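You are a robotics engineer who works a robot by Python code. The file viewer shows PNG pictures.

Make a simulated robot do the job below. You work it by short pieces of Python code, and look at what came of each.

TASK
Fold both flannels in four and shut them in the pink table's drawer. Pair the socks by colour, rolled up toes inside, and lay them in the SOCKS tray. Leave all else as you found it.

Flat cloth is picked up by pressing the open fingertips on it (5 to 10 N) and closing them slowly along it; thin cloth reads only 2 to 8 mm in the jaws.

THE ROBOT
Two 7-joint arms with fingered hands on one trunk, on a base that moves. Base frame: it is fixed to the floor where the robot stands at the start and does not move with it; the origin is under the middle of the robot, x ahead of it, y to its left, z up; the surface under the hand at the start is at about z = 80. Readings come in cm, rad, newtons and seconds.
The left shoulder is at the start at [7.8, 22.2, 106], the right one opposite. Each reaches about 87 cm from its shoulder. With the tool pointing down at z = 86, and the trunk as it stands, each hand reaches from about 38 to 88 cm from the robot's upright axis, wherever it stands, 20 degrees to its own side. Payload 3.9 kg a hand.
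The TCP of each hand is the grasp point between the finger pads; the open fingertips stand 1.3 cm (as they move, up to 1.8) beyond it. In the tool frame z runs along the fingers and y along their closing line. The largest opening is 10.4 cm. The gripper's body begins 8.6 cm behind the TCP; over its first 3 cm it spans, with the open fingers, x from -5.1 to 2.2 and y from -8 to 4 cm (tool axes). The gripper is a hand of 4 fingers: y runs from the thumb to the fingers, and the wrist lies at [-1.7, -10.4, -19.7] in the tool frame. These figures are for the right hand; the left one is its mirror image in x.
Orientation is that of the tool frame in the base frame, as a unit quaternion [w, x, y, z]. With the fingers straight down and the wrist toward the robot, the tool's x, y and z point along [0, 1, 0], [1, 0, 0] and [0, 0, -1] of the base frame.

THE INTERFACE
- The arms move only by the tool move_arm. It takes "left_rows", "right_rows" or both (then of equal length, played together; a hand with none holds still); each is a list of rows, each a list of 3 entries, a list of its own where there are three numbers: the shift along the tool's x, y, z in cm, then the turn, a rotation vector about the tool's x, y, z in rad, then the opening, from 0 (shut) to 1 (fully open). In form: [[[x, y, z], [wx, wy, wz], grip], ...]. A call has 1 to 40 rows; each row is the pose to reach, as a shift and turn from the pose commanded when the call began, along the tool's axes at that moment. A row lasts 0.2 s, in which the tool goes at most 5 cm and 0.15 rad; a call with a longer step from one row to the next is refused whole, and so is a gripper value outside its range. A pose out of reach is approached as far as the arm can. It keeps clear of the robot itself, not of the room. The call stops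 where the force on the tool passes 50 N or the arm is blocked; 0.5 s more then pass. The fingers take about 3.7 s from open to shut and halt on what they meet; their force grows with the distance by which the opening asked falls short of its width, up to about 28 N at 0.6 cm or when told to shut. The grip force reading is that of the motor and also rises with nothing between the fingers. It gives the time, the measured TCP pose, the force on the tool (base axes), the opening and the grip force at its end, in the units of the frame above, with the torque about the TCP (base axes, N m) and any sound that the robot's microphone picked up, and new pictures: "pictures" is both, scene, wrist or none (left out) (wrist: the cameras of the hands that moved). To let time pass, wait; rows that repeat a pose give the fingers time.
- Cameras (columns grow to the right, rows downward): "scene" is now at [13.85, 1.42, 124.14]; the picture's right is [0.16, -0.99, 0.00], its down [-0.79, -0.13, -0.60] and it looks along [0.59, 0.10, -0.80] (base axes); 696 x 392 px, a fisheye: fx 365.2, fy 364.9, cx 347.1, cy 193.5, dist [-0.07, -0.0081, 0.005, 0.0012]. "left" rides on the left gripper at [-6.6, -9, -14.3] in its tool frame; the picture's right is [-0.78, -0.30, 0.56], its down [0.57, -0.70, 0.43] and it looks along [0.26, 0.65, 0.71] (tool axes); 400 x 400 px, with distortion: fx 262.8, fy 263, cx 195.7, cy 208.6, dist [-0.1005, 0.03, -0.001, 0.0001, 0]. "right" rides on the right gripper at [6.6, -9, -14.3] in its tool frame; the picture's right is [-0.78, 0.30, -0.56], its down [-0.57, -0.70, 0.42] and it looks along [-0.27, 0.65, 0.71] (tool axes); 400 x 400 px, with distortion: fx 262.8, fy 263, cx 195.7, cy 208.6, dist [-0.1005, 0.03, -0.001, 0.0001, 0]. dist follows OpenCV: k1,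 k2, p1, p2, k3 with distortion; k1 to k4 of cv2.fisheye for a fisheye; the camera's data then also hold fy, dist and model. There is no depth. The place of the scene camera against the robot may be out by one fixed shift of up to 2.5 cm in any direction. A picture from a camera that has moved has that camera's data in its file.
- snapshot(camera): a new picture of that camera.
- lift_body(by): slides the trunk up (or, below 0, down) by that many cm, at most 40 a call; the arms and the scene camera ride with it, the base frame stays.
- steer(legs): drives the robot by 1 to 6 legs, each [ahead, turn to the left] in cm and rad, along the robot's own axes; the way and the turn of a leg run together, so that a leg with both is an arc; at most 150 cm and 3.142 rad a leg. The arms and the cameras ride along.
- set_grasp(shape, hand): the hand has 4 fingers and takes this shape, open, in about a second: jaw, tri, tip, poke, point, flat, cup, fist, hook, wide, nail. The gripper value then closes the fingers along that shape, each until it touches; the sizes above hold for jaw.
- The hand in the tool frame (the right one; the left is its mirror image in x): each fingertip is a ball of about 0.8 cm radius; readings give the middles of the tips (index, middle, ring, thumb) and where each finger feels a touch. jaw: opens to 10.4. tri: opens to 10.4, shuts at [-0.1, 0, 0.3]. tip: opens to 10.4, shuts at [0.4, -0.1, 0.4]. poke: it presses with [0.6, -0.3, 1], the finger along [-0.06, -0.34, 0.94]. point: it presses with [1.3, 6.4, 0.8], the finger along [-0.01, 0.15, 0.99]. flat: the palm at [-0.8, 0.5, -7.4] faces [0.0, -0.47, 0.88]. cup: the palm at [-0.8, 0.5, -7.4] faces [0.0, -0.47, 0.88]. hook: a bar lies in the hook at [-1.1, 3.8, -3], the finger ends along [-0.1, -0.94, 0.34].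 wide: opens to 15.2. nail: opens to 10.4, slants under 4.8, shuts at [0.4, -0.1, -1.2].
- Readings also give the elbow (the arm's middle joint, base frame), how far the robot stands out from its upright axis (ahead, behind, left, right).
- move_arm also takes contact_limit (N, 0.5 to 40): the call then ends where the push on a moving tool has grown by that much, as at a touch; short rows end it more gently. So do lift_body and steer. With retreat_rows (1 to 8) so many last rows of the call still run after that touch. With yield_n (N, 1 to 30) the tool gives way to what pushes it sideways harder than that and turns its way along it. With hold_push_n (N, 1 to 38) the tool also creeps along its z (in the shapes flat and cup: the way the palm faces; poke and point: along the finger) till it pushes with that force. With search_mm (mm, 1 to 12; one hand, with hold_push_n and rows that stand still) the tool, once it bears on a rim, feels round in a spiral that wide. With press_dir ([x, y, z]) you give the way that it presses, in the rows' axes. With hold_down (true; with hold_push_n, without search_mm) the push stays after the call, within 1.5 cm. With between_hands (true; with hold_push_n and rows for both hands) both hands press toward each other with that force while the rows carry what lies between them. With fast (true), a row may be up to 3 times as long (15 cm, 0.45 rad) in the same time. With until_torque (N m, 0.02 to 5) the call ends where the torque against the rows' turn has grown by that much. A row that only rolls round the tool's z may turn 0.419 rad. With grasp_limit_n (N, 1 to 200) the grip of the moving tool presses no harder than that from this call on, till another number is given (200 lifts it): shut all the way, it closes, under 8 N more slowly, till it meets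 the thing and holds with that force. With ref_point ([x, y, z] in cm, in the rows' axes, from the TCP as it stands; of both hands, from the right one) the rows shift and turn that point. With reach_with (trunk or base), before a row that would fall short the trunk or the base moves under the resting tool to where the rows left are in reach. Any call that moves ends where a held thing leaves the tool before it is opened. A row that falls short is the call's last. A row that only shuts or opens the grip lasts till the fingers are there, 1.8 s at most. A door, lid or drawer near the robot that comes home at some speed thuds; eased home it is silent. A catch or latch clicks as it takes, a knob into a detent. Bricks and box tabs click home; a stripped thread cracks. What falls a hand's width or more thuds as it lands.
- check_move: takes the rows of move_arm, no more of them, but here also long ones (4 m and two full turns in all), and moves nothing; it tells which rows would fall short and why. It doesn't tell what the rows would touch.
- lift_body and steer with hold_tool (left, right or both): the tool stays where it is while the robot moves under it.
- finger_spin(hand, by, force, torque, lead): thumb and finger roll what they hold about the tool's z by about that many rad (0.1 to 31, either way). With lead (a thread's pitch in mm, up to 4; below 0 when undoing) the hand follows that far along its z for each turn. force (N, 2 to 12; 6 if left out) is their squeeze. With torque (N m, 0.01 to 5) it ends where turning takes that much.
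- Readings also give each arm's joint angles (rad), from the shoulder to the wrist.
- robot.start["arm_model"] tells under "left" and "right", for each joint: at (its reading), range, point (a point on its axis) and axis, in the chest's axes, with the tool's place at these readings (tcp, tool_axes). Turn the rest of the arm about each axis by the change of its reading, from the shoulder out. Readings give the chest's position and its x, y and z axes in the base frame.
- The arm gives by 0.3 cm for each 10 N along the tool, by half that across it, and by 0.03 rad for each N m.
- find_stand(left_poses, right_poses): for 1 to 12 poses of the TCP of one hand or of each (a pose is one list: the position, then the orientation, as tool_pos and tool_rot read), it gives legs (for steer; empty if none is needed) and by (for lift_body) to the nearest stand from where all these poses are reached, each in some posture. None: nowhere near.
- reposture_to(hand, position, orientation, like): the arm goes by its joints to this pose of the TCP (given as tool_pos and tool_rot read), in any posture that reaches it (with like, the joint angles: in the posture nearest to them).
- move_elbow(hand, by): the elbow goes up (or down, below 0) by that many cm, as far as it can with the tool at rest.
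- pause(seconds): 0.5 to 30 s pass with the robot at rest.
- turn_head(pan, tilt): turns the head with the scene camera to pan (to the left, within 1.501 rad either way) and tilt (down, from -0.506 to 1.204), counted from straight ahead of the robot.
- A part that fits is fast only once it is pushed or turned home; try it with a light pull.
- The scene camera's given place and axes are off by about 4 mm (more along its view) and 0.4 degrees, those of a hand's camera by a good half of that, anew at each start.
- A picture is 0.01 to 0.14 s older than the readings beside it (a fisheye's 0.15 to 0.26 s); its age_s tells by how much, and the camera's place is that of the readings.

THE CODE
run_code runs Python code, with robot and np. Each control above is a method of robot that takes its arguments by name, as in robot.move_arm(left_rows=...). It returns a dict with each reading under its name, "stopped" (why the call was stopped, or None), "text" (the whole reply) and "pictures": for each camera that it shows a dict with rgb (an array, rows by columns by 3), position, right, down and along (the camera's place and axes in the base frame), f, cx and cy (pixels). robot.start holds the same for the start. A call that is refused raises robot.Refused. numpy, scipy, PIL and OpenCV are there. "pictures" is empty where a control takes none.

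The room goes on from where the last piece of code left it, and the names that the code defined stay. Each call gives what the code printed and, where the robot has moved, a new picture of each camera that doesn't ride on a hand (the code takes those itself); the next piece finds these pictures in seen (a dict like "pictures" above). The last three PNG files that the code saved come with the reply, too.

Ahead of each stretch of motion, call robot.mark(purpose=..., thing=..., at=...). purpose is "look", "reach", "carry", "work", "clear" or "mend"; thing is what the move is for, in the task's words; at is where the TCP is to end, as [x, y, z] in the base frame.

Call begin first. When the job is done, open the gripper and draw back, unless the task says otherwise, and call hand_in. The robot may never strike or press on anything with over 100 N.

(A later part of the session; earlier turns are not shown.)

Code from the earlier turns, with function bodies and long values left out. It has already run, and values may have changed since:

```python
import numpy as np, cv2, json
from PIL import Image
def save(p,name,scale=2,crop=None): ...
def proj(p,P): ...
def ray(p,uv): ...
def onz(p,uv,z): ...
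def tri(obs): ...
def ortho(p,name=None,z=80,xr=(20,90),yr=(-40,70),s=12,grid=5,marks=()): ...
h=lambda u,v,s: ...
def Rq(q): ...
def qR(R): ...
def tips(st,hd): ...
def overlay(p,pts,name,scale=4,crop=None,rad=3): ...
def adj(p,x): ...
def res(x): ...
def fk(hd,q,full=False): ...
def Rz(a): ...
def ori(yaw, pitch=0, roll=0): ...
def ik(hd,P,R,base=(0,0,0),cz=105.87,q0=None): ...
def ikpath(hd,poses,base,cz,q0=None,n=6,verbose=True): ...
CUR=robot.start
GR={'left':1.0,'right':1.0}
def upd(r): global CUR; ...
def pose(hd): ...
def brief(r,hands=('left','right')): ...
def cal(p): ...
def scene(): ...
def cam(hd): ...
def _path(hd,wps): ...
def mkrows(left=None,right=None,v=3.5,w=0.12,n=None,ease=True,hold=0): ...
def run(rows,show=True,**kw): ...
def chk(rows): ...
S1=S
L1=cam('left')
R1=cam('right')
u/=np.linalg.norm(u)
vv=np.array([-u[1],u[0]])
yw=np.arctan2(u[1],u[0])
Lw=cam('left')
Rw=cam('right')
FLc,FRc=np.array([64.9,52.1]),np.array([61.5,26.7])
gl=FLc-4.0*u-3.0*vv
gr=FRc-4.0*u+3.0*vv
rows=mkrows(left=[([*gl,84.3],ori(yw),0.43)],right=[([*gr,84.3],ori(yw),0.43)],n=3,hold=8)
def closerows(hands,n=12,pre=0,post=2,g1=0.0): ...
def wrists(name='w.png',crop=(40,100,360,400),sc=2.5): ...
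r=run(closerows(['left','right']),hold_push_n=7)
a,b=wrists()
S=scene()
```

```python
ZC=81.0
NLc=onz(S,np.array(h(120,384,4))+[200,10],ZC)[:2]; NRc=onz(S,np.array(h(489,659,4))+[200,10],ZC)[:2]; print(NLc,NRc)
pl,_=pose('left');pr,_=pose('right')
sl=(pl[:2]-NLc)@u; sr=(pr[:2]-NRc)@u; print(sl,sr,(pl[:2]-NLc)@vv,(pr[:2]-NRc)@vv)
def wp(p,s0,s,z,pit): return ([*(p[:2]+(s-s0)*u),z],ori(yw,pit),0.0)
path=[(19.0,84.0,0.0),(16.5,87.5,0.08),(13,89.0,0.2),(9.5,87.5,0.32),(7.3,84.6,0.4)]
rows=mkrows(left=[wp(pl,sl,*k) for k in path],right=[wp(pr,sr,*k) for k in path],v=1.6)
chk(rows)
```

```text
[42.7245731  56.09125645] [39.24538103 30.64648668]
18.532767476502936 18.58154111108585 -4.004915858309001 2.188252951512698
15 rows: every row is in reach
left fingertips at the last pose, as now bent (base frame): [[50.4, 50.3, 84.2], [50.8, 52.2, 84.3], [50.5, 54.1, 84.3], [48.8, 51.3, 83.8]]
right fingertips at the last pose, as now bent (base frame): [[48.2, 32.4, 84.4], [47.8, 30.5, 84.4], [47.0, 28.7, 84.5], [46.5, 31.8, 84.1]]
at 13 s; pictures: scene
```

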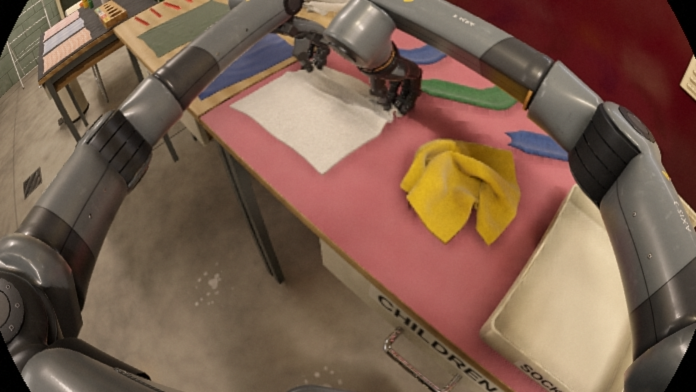

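```python
path=[(17.9,84.0,0.0),(15.8,87.3,0.08),(12.8,88.6,0.2),(9.6,87.3,0.32),(7.5,84.6,0.4)]
rows=mkrows(left=[wp(pl,sl,*k) for k in path],right=[wp(pr,sr,*k) for k in path],v=1.6)
robot.mark(purpose='work',thing='white flannel',at=wp(pl,sl,*path[-1])[0])
r=run(rows)
a,b=wrists(crop=(0,0,400,400),sc=2); S=scene(); save(S,'s.png',4,(180,10,440,200))
```

```text
t 16.6 stopped: None base [-0.19, 0.02, 0.451] chest z 105.81
  left [49.59, 51.22, 84.07] yaw -0.14 z [ 0.38 -0.05 -0.92] F [-0.1, -0.4, 0.4] gap 0.51 gf 27.5 q [0.419, 0.922, -0.291, 1.801, 1.143, -0.815, -0.113]
  right [46.94, 31.76, 84.19] yaw -0.14 z [ 0.38 -0.06 -0.92] F [0.1, -0.1, 0.3] gap 0.78 gf 28.0 q [1.756, 0.227, -1.573, 1.354, -2.264, 1.794, -1.105]
   left joints allow a turn about the tool's z of [2.967, -0.349]
   right joints allow a turn about the tool's z of [1.047, -1.745]
at 17 s; pictures: scene, w.png, s.png
```

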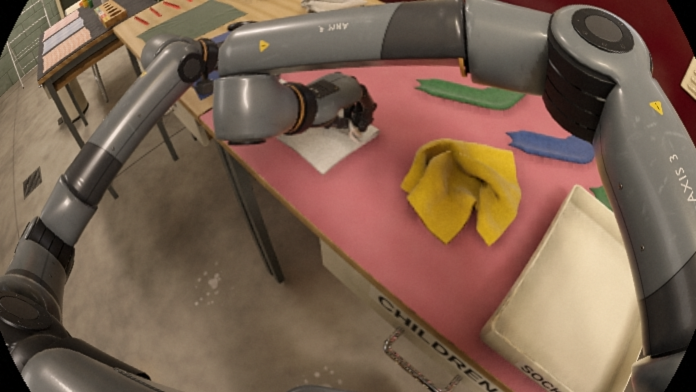

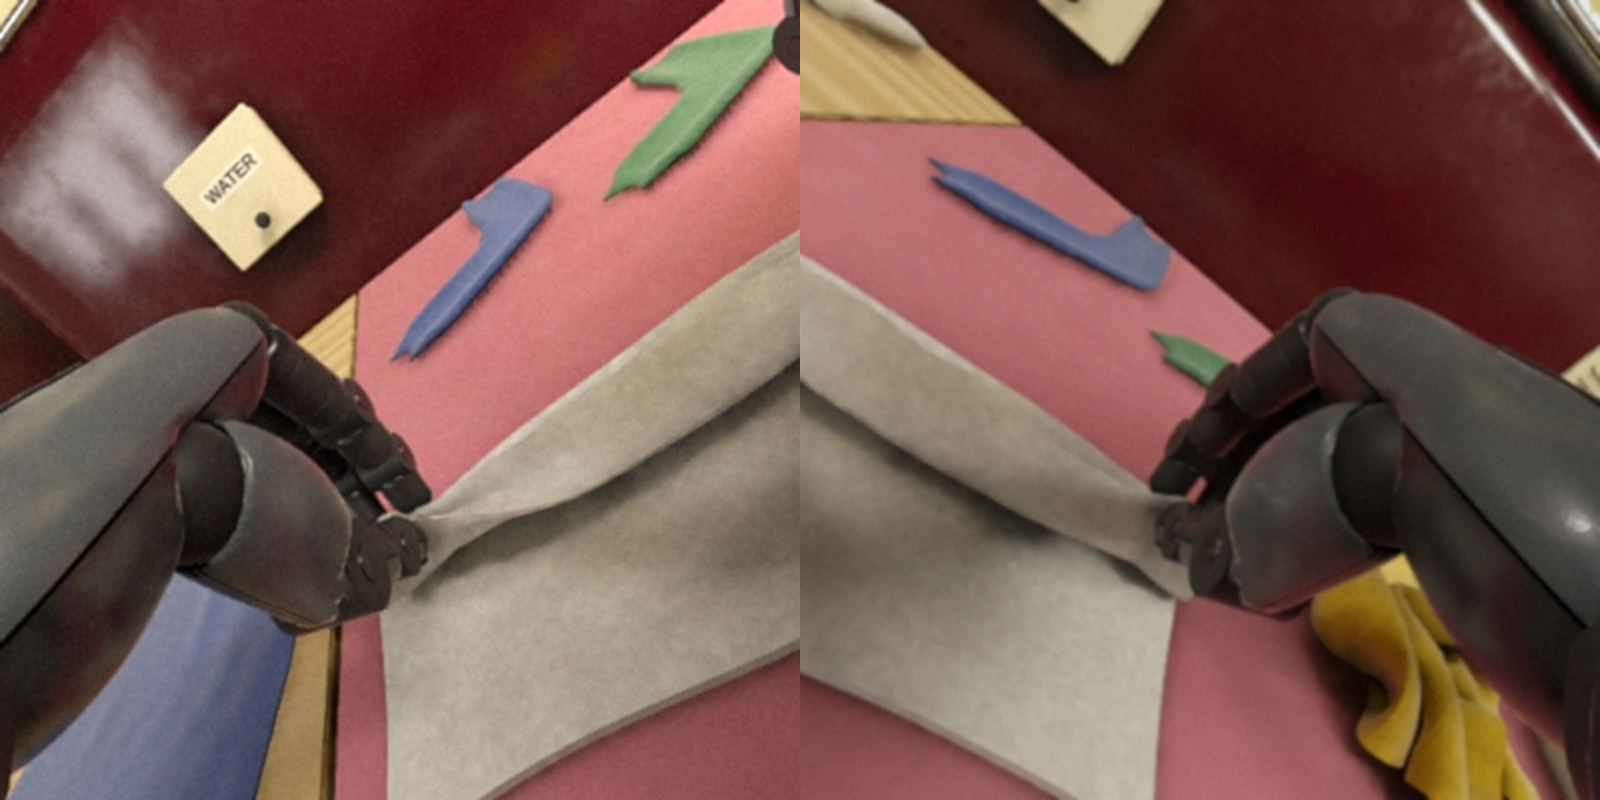

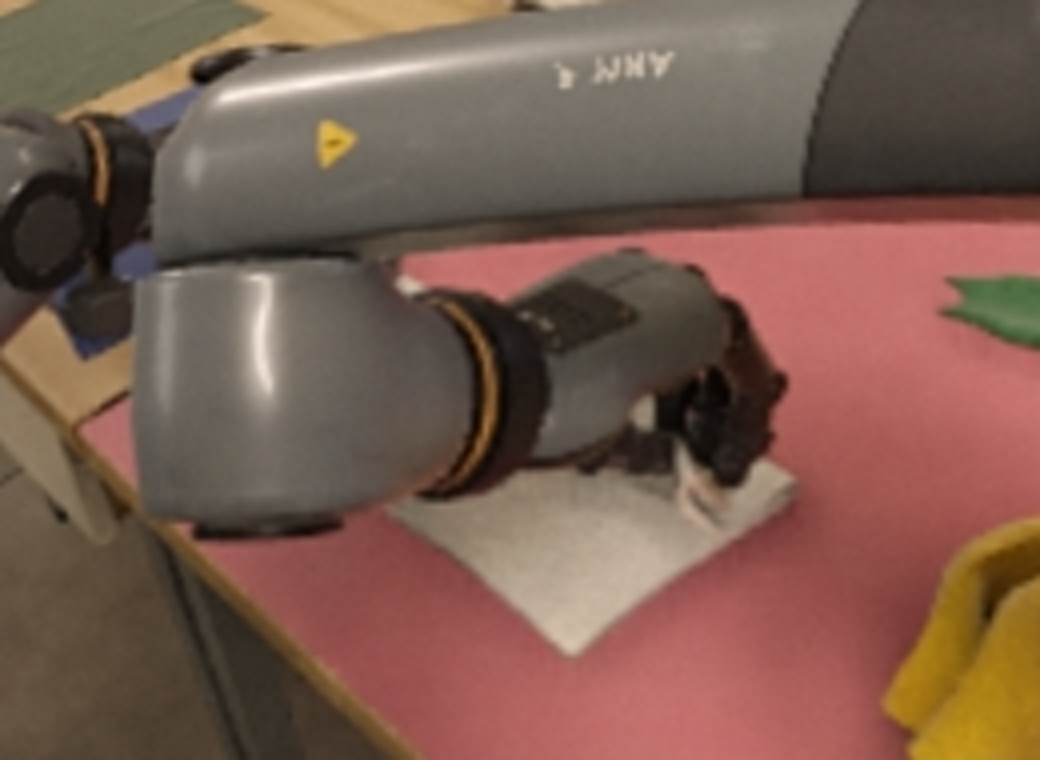

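```python
Fp=onz(S,np.array(h(797,485,4))+[180,10],81.6)[:2]; N2=onz(S,np.array(h(572,658,4))+[180,10],ZC)[:2]
print(Fp,N2,(Fp-N2)@u,(Fp-N2)@vv)
A=ortho(a,None,z=81.0,xr=(36,60),yr=(38,60),s=25,grid=2,marks=[pose('left')[0]])
B=ortho(b,None,z=81.0,xr=(36,60),yr=(24,46),s=25,grid=2,marks=[pose('right')[0]])
Image.fromarray(np.hstack([A,B])).save('o.png')
save(S,'s.png',10,(300,90,400,180))
```

```text
[51.71736584 28.40868262] [39.37949339 30.60540537] 12.524183495689552 -0.43990348526274003
at 17 s; pictures: o.png, s.png
```

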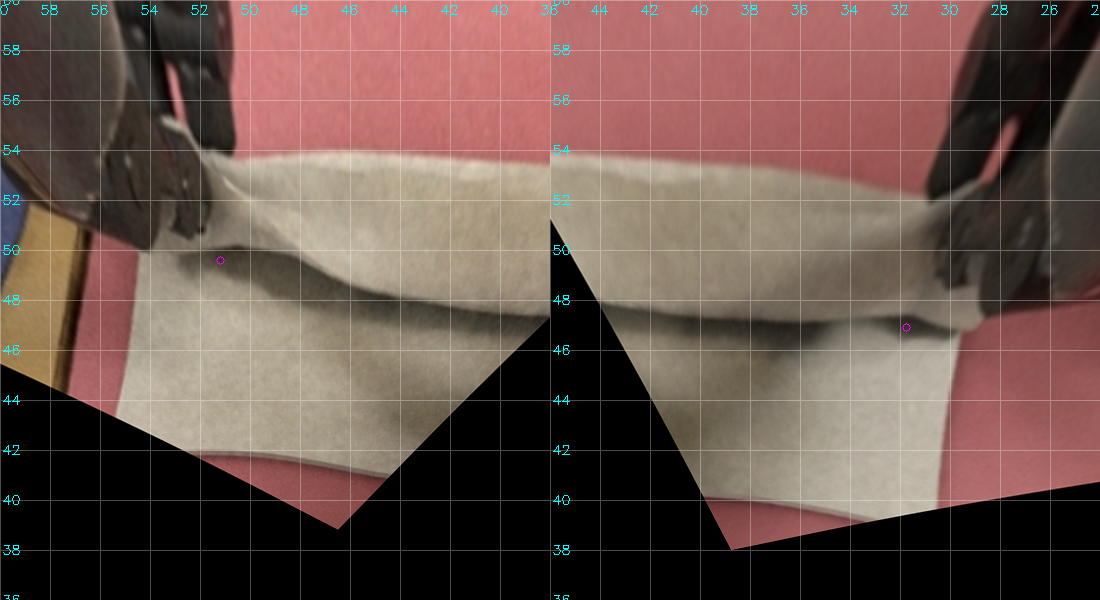

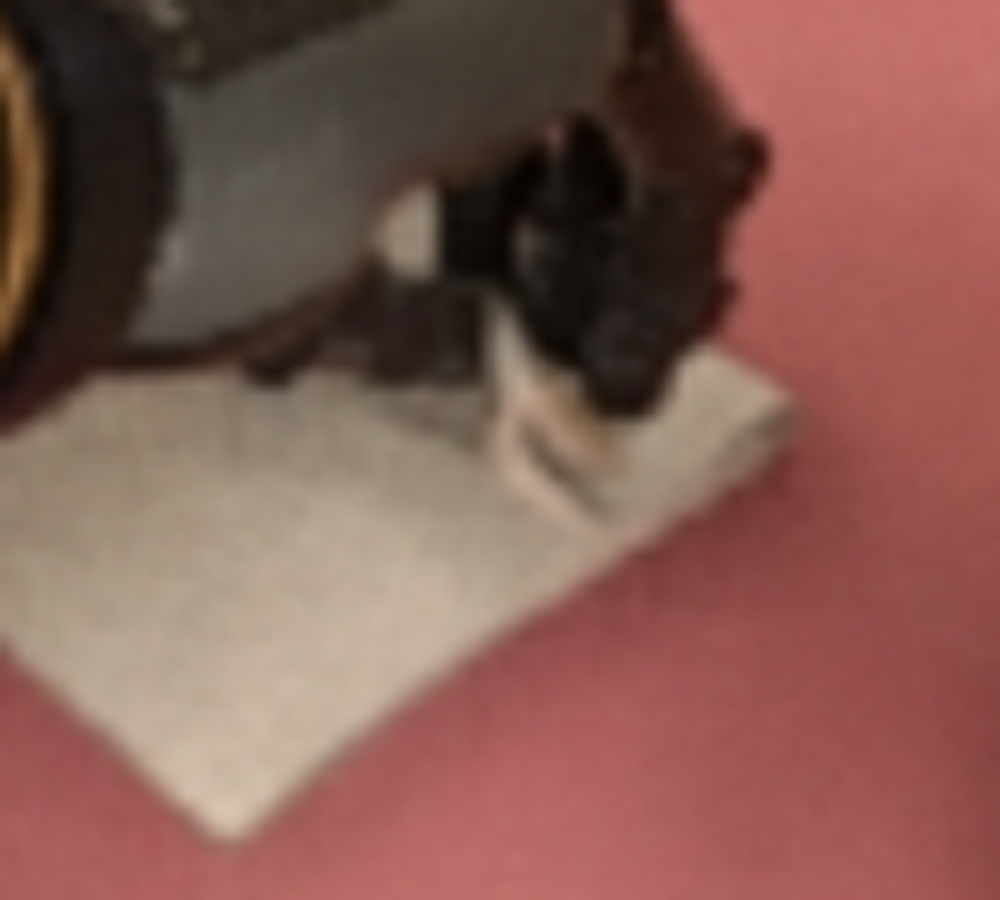

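```python
def wq(p,s0,s,z,pit,g): return ([*(p[:2]+(s-s0)*u),z],ori(yw,pit),g)
pathA=[(6.2,83.3,0.62,0.0)]
rowsA=mkrows(left=[wq(pl,sl,*k) for k in pathA],right=[wq(pr,sr,*k) for k in pathA],v=1.0,w=0.08)
chk(rowsA)
pathB=pathA+[(6.4,84.0,0.62,0.25),(3,85.0,0.55,0.4),(-2,87,0.4,0.45),(-3,92,0.2,0.45)]
rowsB=mkrows(left=[wq(pl,sl,*k) for k in pathB],right=[wq(pr,sr,*k) for k in pathB],v=1.5,w=0.08)
chk(rowsB)
```

```text
5 rows: every row is in reach
left fingertips at the last pose, as now bent (base frame): [[49.4, 50.3, 83.7], [49.8, 52.2, 83.6], [49.2, 54.2, 83.6], [48.0, 51.3, 83.0]]
right fingertips at the last pose, as now bent (base frame): [[47.1, 32.5, 83.8], [46.7, 30.7, 83.7], [45.9, 28.9, 83.7], [45.5, 31.9, 83.3]]
21 rows: every row is in reach
left fingertips at the last pose, as now bent (base frame): [[40.3, 51.6, 91.8], [40.7, 53.5, 91.7], [40.2, 55.4, 92.0], [38.8, 52.6, 91.8]]
right fingertips at the last pose, as now bent (base frame): [[38.0, 33.8, 92.0], [37.6, 31.9, 91.9], [36.9, 30.1, 92.1], [36.4, 33.2, 92.0]]
at 17 s; pictures: scene
```

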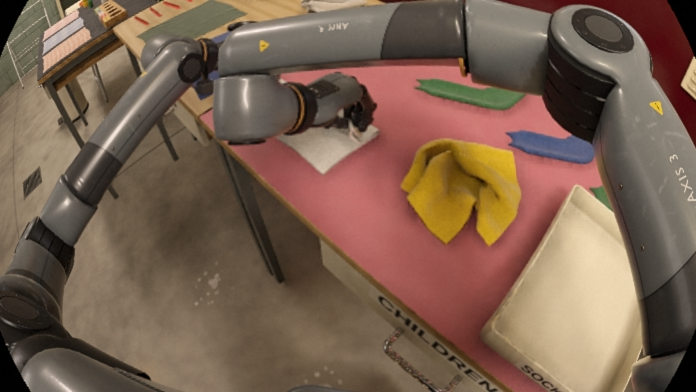

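```python
robot.mark(purpose='work',thing='white flannel',at=wq(pl,sl,*pathA[0])[0])
r=run(rowsA,show=False)
pathB=[(6.6,84.2,0.62,0.35)]
rowsB=mkrows(left=[wq(pl,sl,*k) for k in pathB],right=[wq(pr,sr,*k) for k in pathB],n=7,ease=False)
robot.mark(purpose='clear',thing='white flannel',at=wq(pl,sl,*pathB[0])[0])
r=run(rowsB)
a,b=wrists(crop=(0,0,400,400),sc=2); S=scene(); save(S,'s.png',8,(280,70,420,190))
```

```text
t 20.1 stopped: None base [-0.19, 0.02, 0.451] chest z 105.76
  left [48.66, 51.18, 84.19] yaw -0.14 z [ 0.58 -0.08 -0.81] F [-0.4, -0.2, 0.4] gap 3.66 gf 0.1 q [0.246, 0.887, -0.187, 1.864, 1.237, -0.586, -0.283]
  right [46.05, 31.9, 84.22] yaw -0.15 z [ 0.58 -0.09 -0.81] F [0.2, 0.0, 0.2] gap 3.54 gf 0.0 q [1.843, 0.08, -1.719, 1.314, -2.293, 1.878, -0.986]
   left joints allow a turn about the tool's z of [2.967, -0.349]
   right joints allow a turn about the tool's z of [0.524, -1.92]
at 20 s; pictures: scene, w.png, s.png
```

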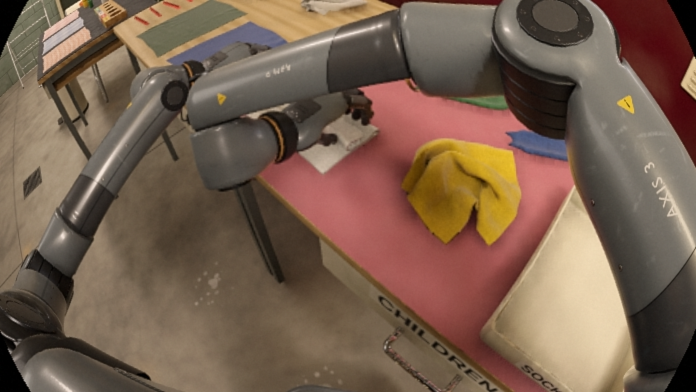

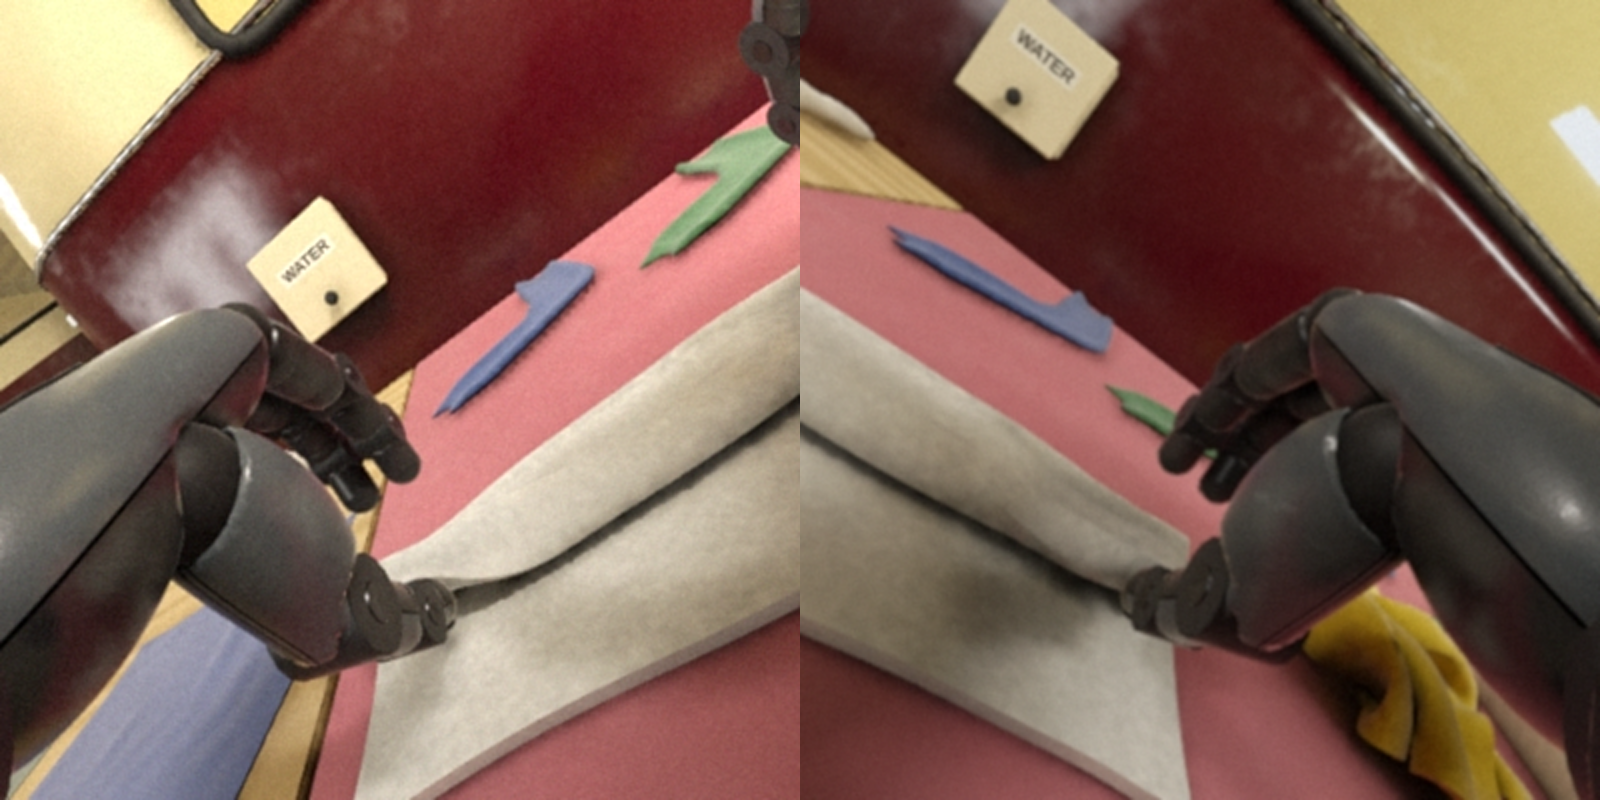

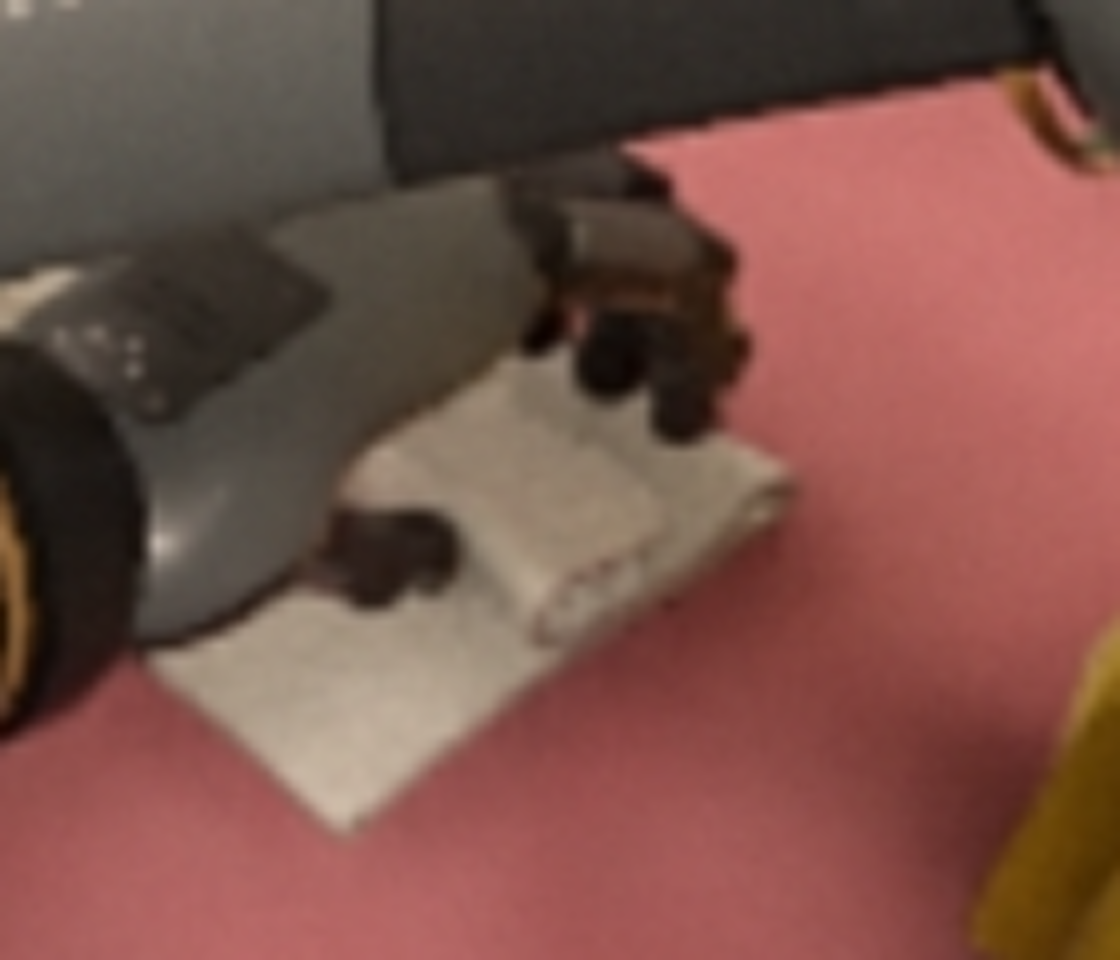

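```python
off=np.array([280,70])
def sp(uv,z,sc=8,off=off,p=None): return onz(S if p is None else p,np.array(h(*uv,sc))+off,z)
N2=sp((345,832),80.8)[:2]
for nm,uv,z in [('crease',(532,630),82),('flap end',(655,545),82),('flap end top',(660,520),82.3),('fold',(797,488),81.4)]:
    P=sp(uv,z)[:2]; print(nm,P.round(1),((P-N2)@u).round(2),((P-N2)@vv).round(2))
print(N2)
print(tri([(S,np.array(h(660,530,8))+off),(b,h(387,538,2))]))
# table height from the far-left corner of the pink table
print(tri([(L1,h(529,35,2)),(Lw,h(265,207,2)),(a,h(412,369,2))]), tri([(a,h(412,369,2)),(b,h(165,211,2)),(L1,h(529,35,2))]))
# plane sweep on the bottom layer
def gray(im): 
    g=cv2.cvtColor(im,cv2.COLOR_RGB2GRAY).astype(np.float32); return cv2.GaussianBlur(g,(0,0),2)-cv2.GaussianBlur(g,(0,0),12)
A=ortho(a,None,z=81.0,xr=(36,60),yr=(36,60),s=25,grid=2,marks=tips(CUR,'left'))
B=ortho(b,None,z=81.0,xr=(36,60),yr=(24,48),s=25,grid=2,marks=tips(CUR,'right'))
Image.fromarray(np.hstack([A,B])).save('o.png')
print(tips(CUR,'left').round(1),tips(CUR,'right').round(1))
```

```text
crease [45.  30.2] 5.4 0.26
flap end [48.3 29.6] 8.81 0.1
flap end top [48.7 29.8] 9.18 0.31
fold [52.  28.5] 12.58 -0.5
[39.567577   30.75553415]
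(array([48.56, 29.67, 82.45]), [0.19, 0.19])
(array([103.29,  49.58,  79.39]), [0.28, 0.51, 0.28]) (array([103.61,  49.86,  79.51]), [0.08, 0.15, 0.13])
[[50.9 50.  85.4]
 [51.2 52.  85.3]
 [51.2 54.1 85.6]
 [46.6 51.4 82.3]] [[48.5 32.5 85.4]
 [48.2 30.5 85.4]
 [47.6 28.4 85.8]
 [44.1 32.2 82.4]]
at 20 s; pictures: o.png
```

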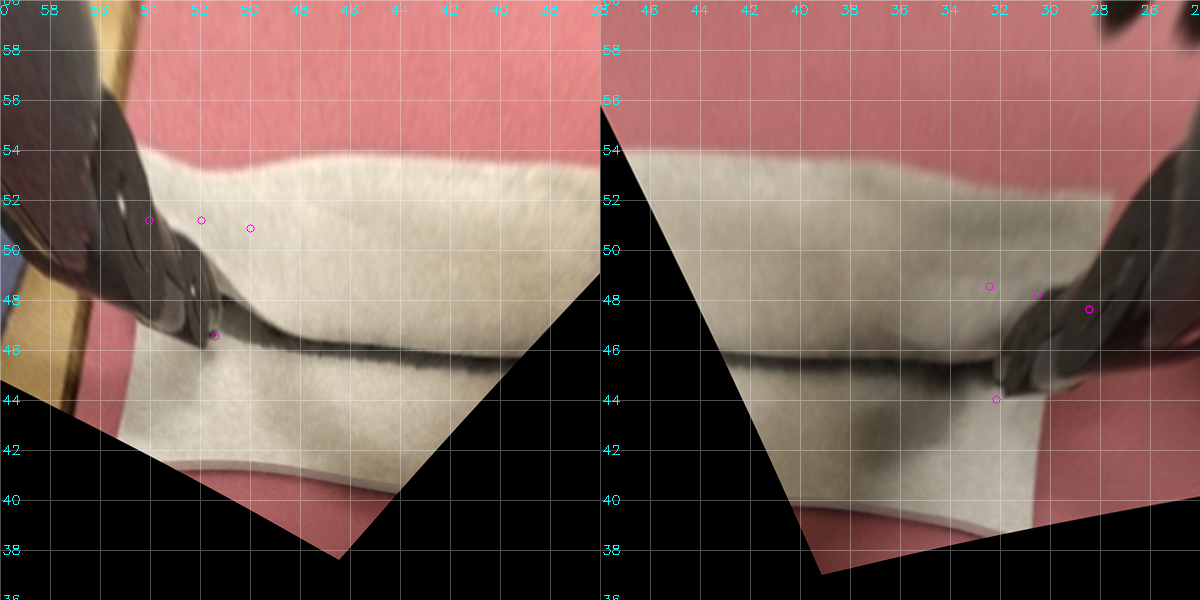

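```python
def tipwp(hd,s,zc,pit,g,yaw=None,lat=0):
    R=ori(yw if yaw is None else yaw,pit); yt=g*5.2+0.8
    base=(pl[:2]+(s-sl)*u+lat*vv) if hd=='left' else (pr[:2]+(s-sr)*u+lat*vv)
    return (np.array([*base,zc])-R@np.array([0,yt,0.42]),R,g)
sw=[(10.0,85.2,0.2,0.5),(10.3,83.8,-0.15,0.6),(9.8,82.55,-0.2,0.6),(8,82.25,-0.2,0.6),(4.5,82.1,-0.2,0.6)]
full=sw+[(0.5,82.1,-0.2,0.6),(-2.5,84,-0.15,0.6)]
for yr_ in (yw,yw+0.25,yw+0.5):
    rows=mkrows(left=[tipwp('left',*k,lat=-0.5) for k in full],right=[tipwp('right',*k,yaw=yr_,lat=1.0) for k in full],v=1.5,w=0.1)
    chk(rows)
```

```text
27 rows: every row is in reach
left fingertips at the last pose, as now bent (base frame): [[38.2, 51.3, 84.2], [38.5, 53.2, 84.2], [38.8, 55.3, 84.5], [33.1, 52.9, 85.1]]
right fingertips at the last pose, as now bent (base frame): [[36.1, 35.2, 84.3], [35.8, 33.2, 84.3], [35.6, 31.1, 84.7], [30.8, 35.0, 85.2]]
28 rows: every row is in reach
left fingertips at the last pose, as now bent (base frame): [[38.2, 51.3, 84.2], [38.5, 53.2, 84.2], [38.8, 55.3, 84.5], [33.1, 52.9, 85.1]]
right fingertips at the last pose, as now bent (base frame): [[35.9, 34.9, 84.3], [36.1, 32.9, 84.3], [36.4, 30.8, 84.7], [30.8, 33.4, 85.2]]
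31 rows: every row is in reach
left fingertips at the last pose, as now bent (base frame): [[38.2, 51.3, 84.2], [38.5, 53.2, 84.2], [38.8, 55.3, 84.5], [33.1, 52.9, 85.1]]
right fingertips at the last pose, as now bent (base frame): [[35.7, 34.5, 84.3], [36.4, 32.6, 84.3], [37.2, 30.7, 84.7], [31.2, 31.8, 85.2]]
at 20 s; pictures: scene
```

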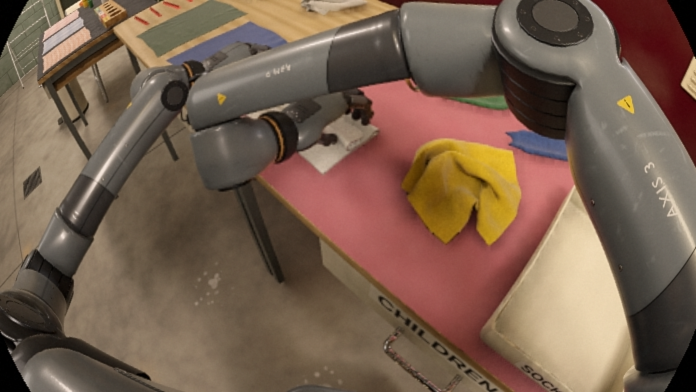

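```python
robot.mark(purpose='mend',thing='white flannel',at=tipwp('left',*sw[2],lat=-0.5)[0].round(1).tolist())
rows=mkrows(left=[tipwp('left',*k,lat=-0.5) for k in sw[:3]],right=[tipwp('right',*k,yaw=yw+0.1,lat=0.8) for k in sw[:3]],v=1.5,w=0.1)
r=run(rows)
print(tips(CUR,'left').round(1),tips(CUR,'right').round(1))
a,b=wrists(crop=(0,100,400,400),sc=2); S=scene(); save(S,'s.png',6,(220,50,420,190))
```

```text
t 22.7 stopped: None base [-0.19, 0.02, 0.451] chest z 105.76
  left [48.1, 50.82, 83.7] yaw -0.14 z [-0.2   0.03 -0.98] F [-0.3, 0.0, -0.1] gap 5.97 gf 0.0 q [0.843, 0.902, -0.569, 1.553, 1.189, -1.4, 0.0]
  right [45.71, 32.31, 83.77] yaw -0.04 z [-0.2   0.01 -0.98] F [0.0, 0.2, -0.2] gap 6.03 gf 0.1 q [1.655, 0.422, -1.424, 1.276, -1.864, 1.513, -1.45]
   left joints allow a turn about the tool's z of [1.047, -0.175]
   right joints allow a turn about the tool's z of [0.873, -1.222]
[[51.6 49.2 82.6]
 [52.  51.4 82.6]
 [52.3 53.6 82.9]
 [44.3 51.5 84.2]] [[49.4 33.2 82.6]
 [49.4 31.1 82.6]
 [49.4 28.9 83. ]
 [41.9 32.3 84.3]]
at 23 s; pictures: scene, w.png, s.png
```

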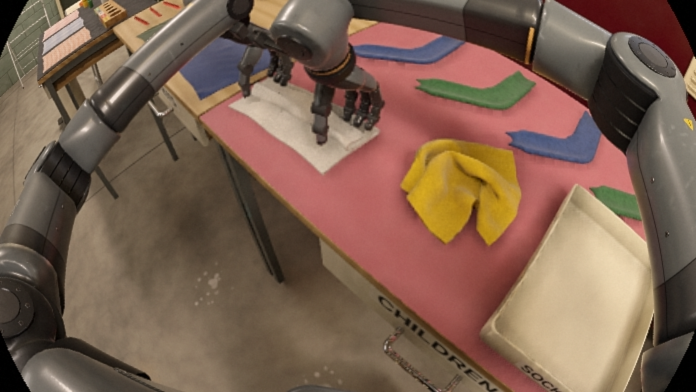

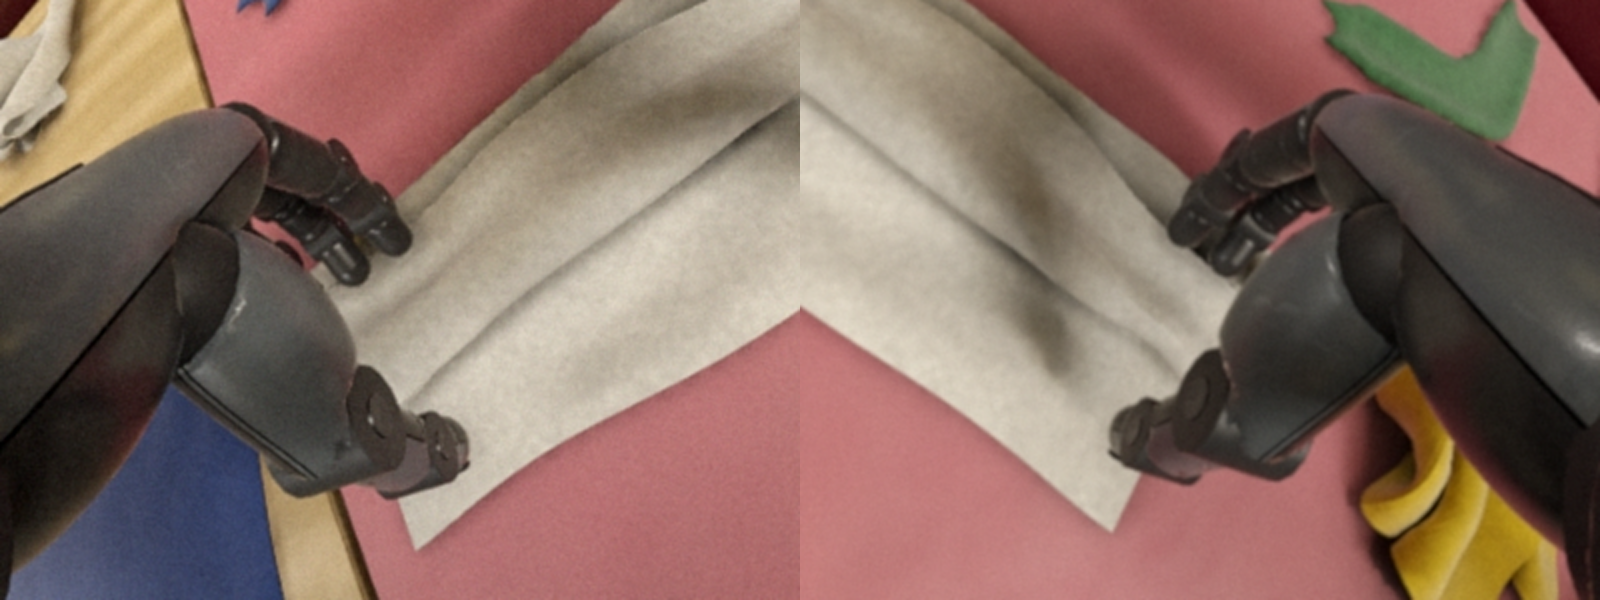

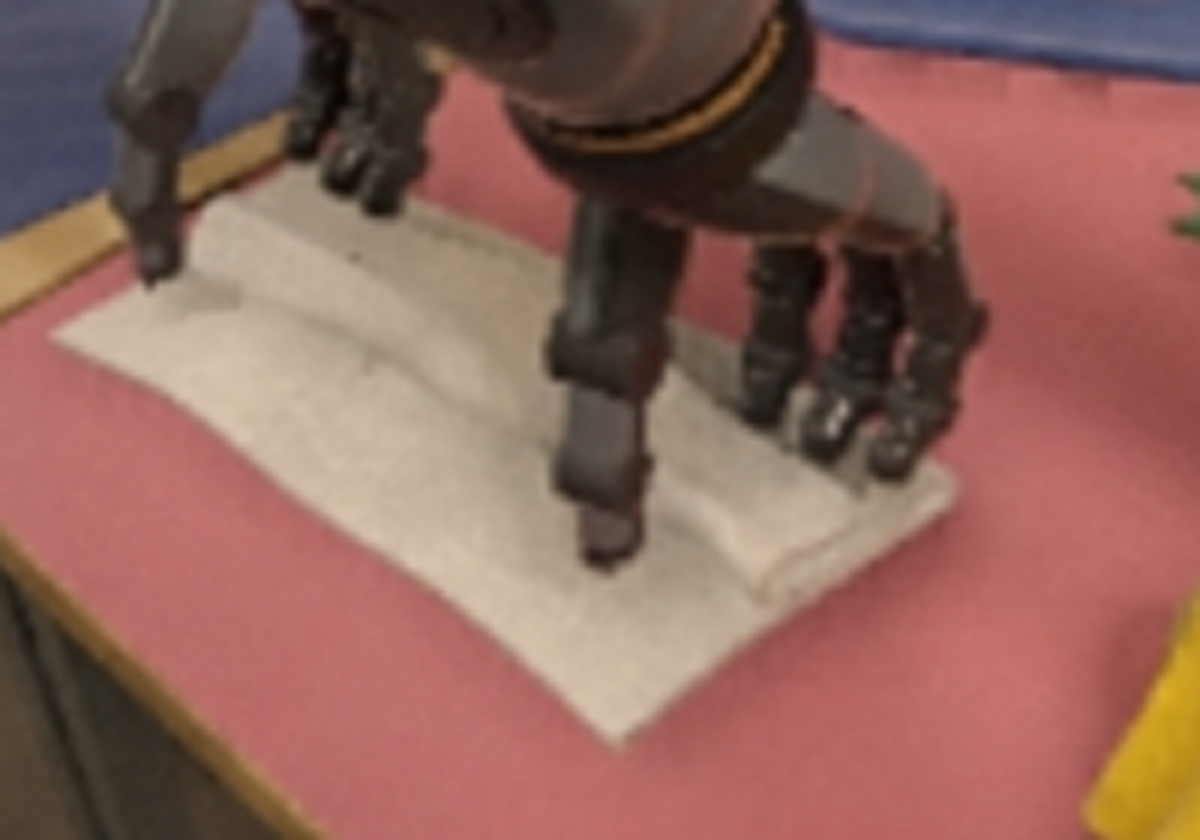

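```python
A=ortho(a,None,z=81.5,xr=(36,60),yr=(34,60),s=25,grid=2,marks=tips(CUR,'left'))
B=ortho(b,None,z=81.5,xr=(36,60),yr=(24,50),s=25,grid=2,marks=tips(CUR,'right'))
Image.fromarray(np.hstack([A,B])).save('o.png')
def sweep(p1,p2,xr,yr,zs,s=15,sh=6):
    out=[]
    for z in zs:
        g1=gray(ortho(p1,None,z=z,xr=(xr[0]-1,xr[1]+1),yr=(yr[0]-1,yr[1]+1),s=s,grid=0)); g2=gray(ortho(p2,None,z=z,xr=(xr[0]-1,xr[1]+1),yr=(yr[0]-1,yr[1]+1),s=s,grid=0))
        m=cv2.matchTemplate(g2[s-sh:-s+sh,s:-s],g1[s:-s,s:-s],cv2.TM_CCOEFF_NORMED)
        out.append((round(z,2),round(float(m.max()),2),int(m.argmax())-sh))
    return out
print(sweep(a,b,(41.5,44.5),(40,44),np.arange(79.6,82,0.2)))
print(sweep(a,b,(46.5,50.5),(39,43),np.arange(80.4,83.4,0.2)))
print(sweep(a,b,(35.5,39),(41,45),np.arange(79.2,81.6,0.2)))
```

```text
[(np.float64(79.6), 0.02, -5), (np.float64(79.8), -0.01, -3), (np.float64(80.0), -0.03, 0), (np.float64(80.2), -0.05, 2), (np.float64(80.4), -0.06, 5), (np.float64(80.6), -0.07, 6), (np.float64(80.8), -0.07, 6), (np.float64(81.0), -0.08, 6), (np.float64(81.2), -0.08, 6), (np.float64(81.4), -0.08, 6), (np.float64(81.6), -0.08, 6), (np.float64(81.8), -0.08, 6), (np.float64(82.0), -0.07, 6)]
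[(np.float64(80.4), 0.95, 5), (np.float64(80.6), 0.95, 5), (np.float64(80.8), 0.96, 5), (np.float64(81.0), 0.96, 5), (np.float64(81.2), 0.96, 5), (np.float64(81.4), 0.96, 5), (np.float64(81.6), 0.97, 5), (np.float64(81.8), 0.97, 5), (np.float64(82.0), 0.97, 4), (np.float64(82.2), 0.96, 4), (np.float64(82.4), 0.96, 4), (np.float64(82.6), 0.95, 4), (np.float64(82.8), 0.94, 3), (np.float64(83.0), 0.93, 3), (np.float64(83.2), 0.91, 3)]
[(np.float64(79.2), 0.1, 4), (np.float64(79.4), 0.1, 3), (np.float64(79.6), 0.09, 1), (np.float64(79.8), 0.08, -1), (np.float64(80.0), 0.08, -2), (np.float64(80.2), 0.07, -3), (np.float64(80.4), 0.06, -5), (np.float64(80.6), 0.05, -6), (np.float64(80.8), 0.04, -6), (np.float64(81.0), 0.03, -6), (np.float64(81.2), 0.03, -6), (np.float64(81.4), 0.02, -6)]
at 23 s; pictures: o.png
```

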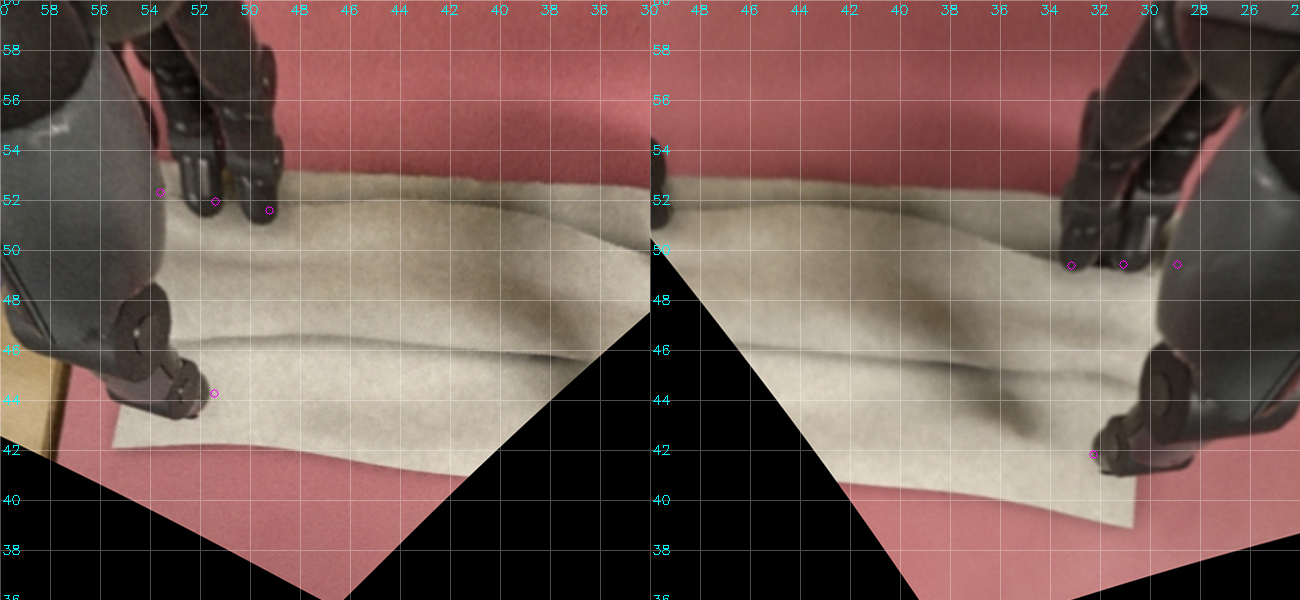

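```python
k2=[(9.0,82.2,-0.2,0.6),(7,82.1,-0.2,0.6),(4.0,82.1,-0.2,0.6)]
robot.mark(purpose='mend',thing='white flannel',at=tipwp('left',*k2[-1],lat=-0.5)[0].round(1).tolist())
rows=mkrows(left=[tipwp('left',*k,lat=-0.5) for k in k2],right=[tipwp('right',*k,yaw=yw+0.1,lat=0.8) for k in k2],v=0.9,w=0.1)
r=run(rows)
print(tips(CUR,'left').round(1),tips(CUR,'right').round(1))
a,b=cam('left'),cam('right'); S=scene(); save(S,'s.png',6,(200,50,400,190))
A=ortho(a,None,z=81.2,xr=(34,58),yr=(34,60),s=25,grid=2,marks=tips(CUR,'left'))
B=ortho(b,None,z=81.2,xr=(34,58),yr=(24,50),s=25,grid=2,marks=tips(CUR,'right'))
Image.fromarray(np.hstack([A,B])).save('o.png')
```

```text
t 25.2 stopped: None base [-0.19, 0.02, 0.451] chest z 105.76
  left [42.33, 51.49, 83.31] yaw -0.14 z [-0.2   0.03 -0.98] F [0.1, 0.1, 0.6] gap 6.0 gf 0.1 q [0.661, 1.044, -0.464, 1.765, 1.236, -1.391, 0.023]
  right [39.8, 33.26, 83.27] yaw -0.04 z [-0.2   0.01 -0.98] F [0.1, 0.1, 0.0] gap 6.06 gf 0.1 q [1.677, 0.346, -1.424, 1.342, -1.859, 1.564, -1.304]
   left joints allow a turn about the tool's z of [1.571, -0.175]
   right joints allow a turn about the tool's z of [0.873, -1.396]
[[45.9 50.  82.1]
 [46.2 52.1 82.2]
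 [46.5 54.3 82.5]
 [38.5 52.1 83.8]] [[43.5 34.1 82.1]
 [43.5 32.  82.1]
 [43.5 29.8 82.5]
 [35.9 33.3 83.8]]
at 25 s; pictures: scene, s.png, o.png
```

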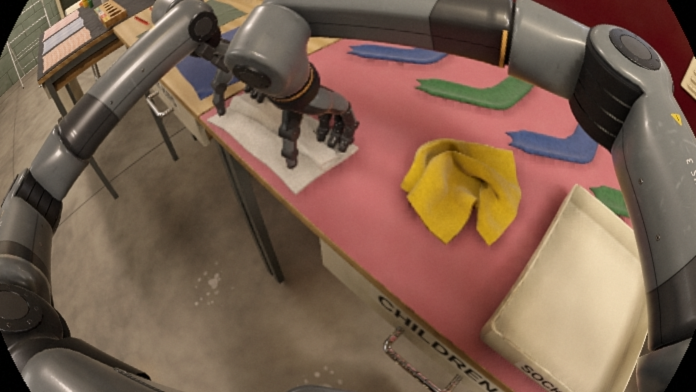

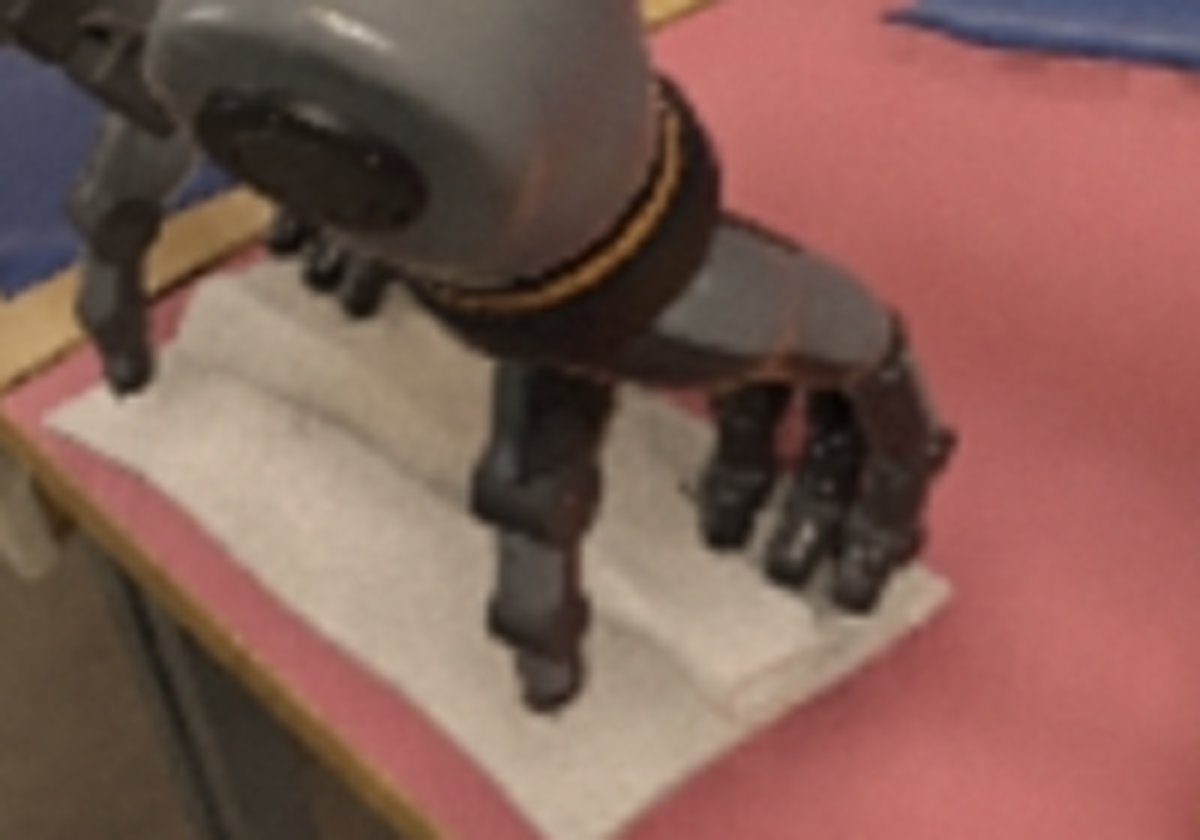

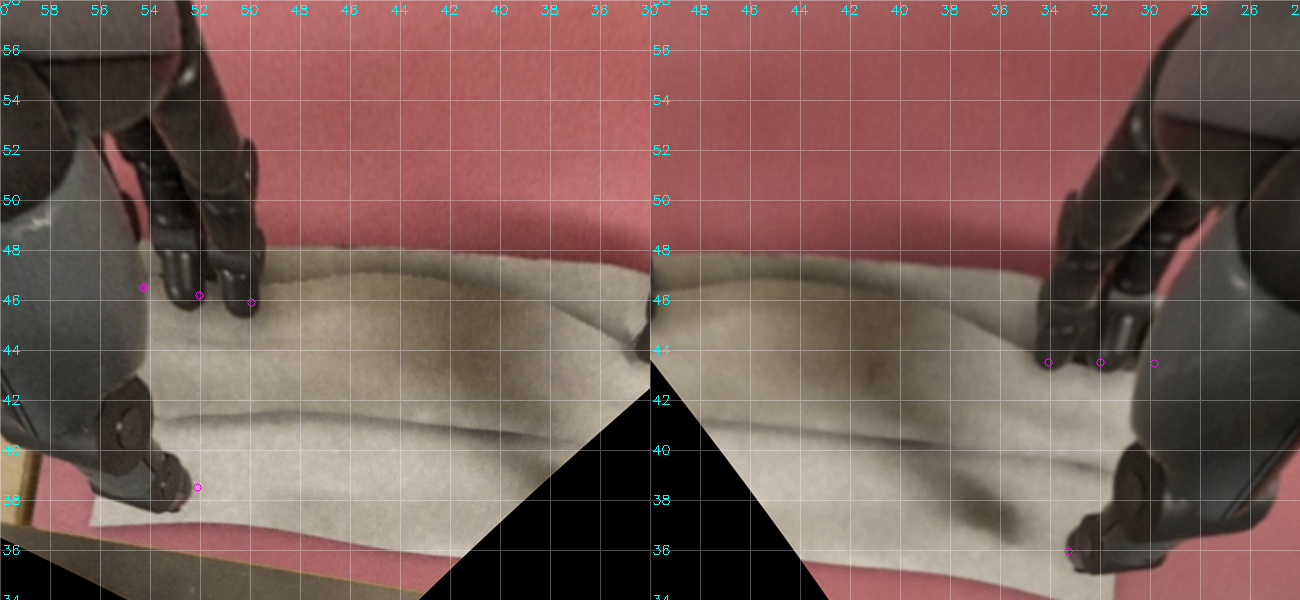

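```python
ZT=80.2
A=ortho(a,None,z=80.6,xr=(30,46),yr=(44,60),s=40,grid=1,marks=tips(CUR,'left'))
B=ortho(b,None,z=80.6,xr=(30,46),yr=(27,43),s=40,grid=1,marks=tips(CUR,'right'))
Image.fromarray(np.hstack([A,B])).save('o.png')
ortho(S,'o2.png',z=80.6,xr=(28,56),yr=(24,62),s=25,grid=2)
```

```text
at 25 s; pictures: o.png, o2.png
```

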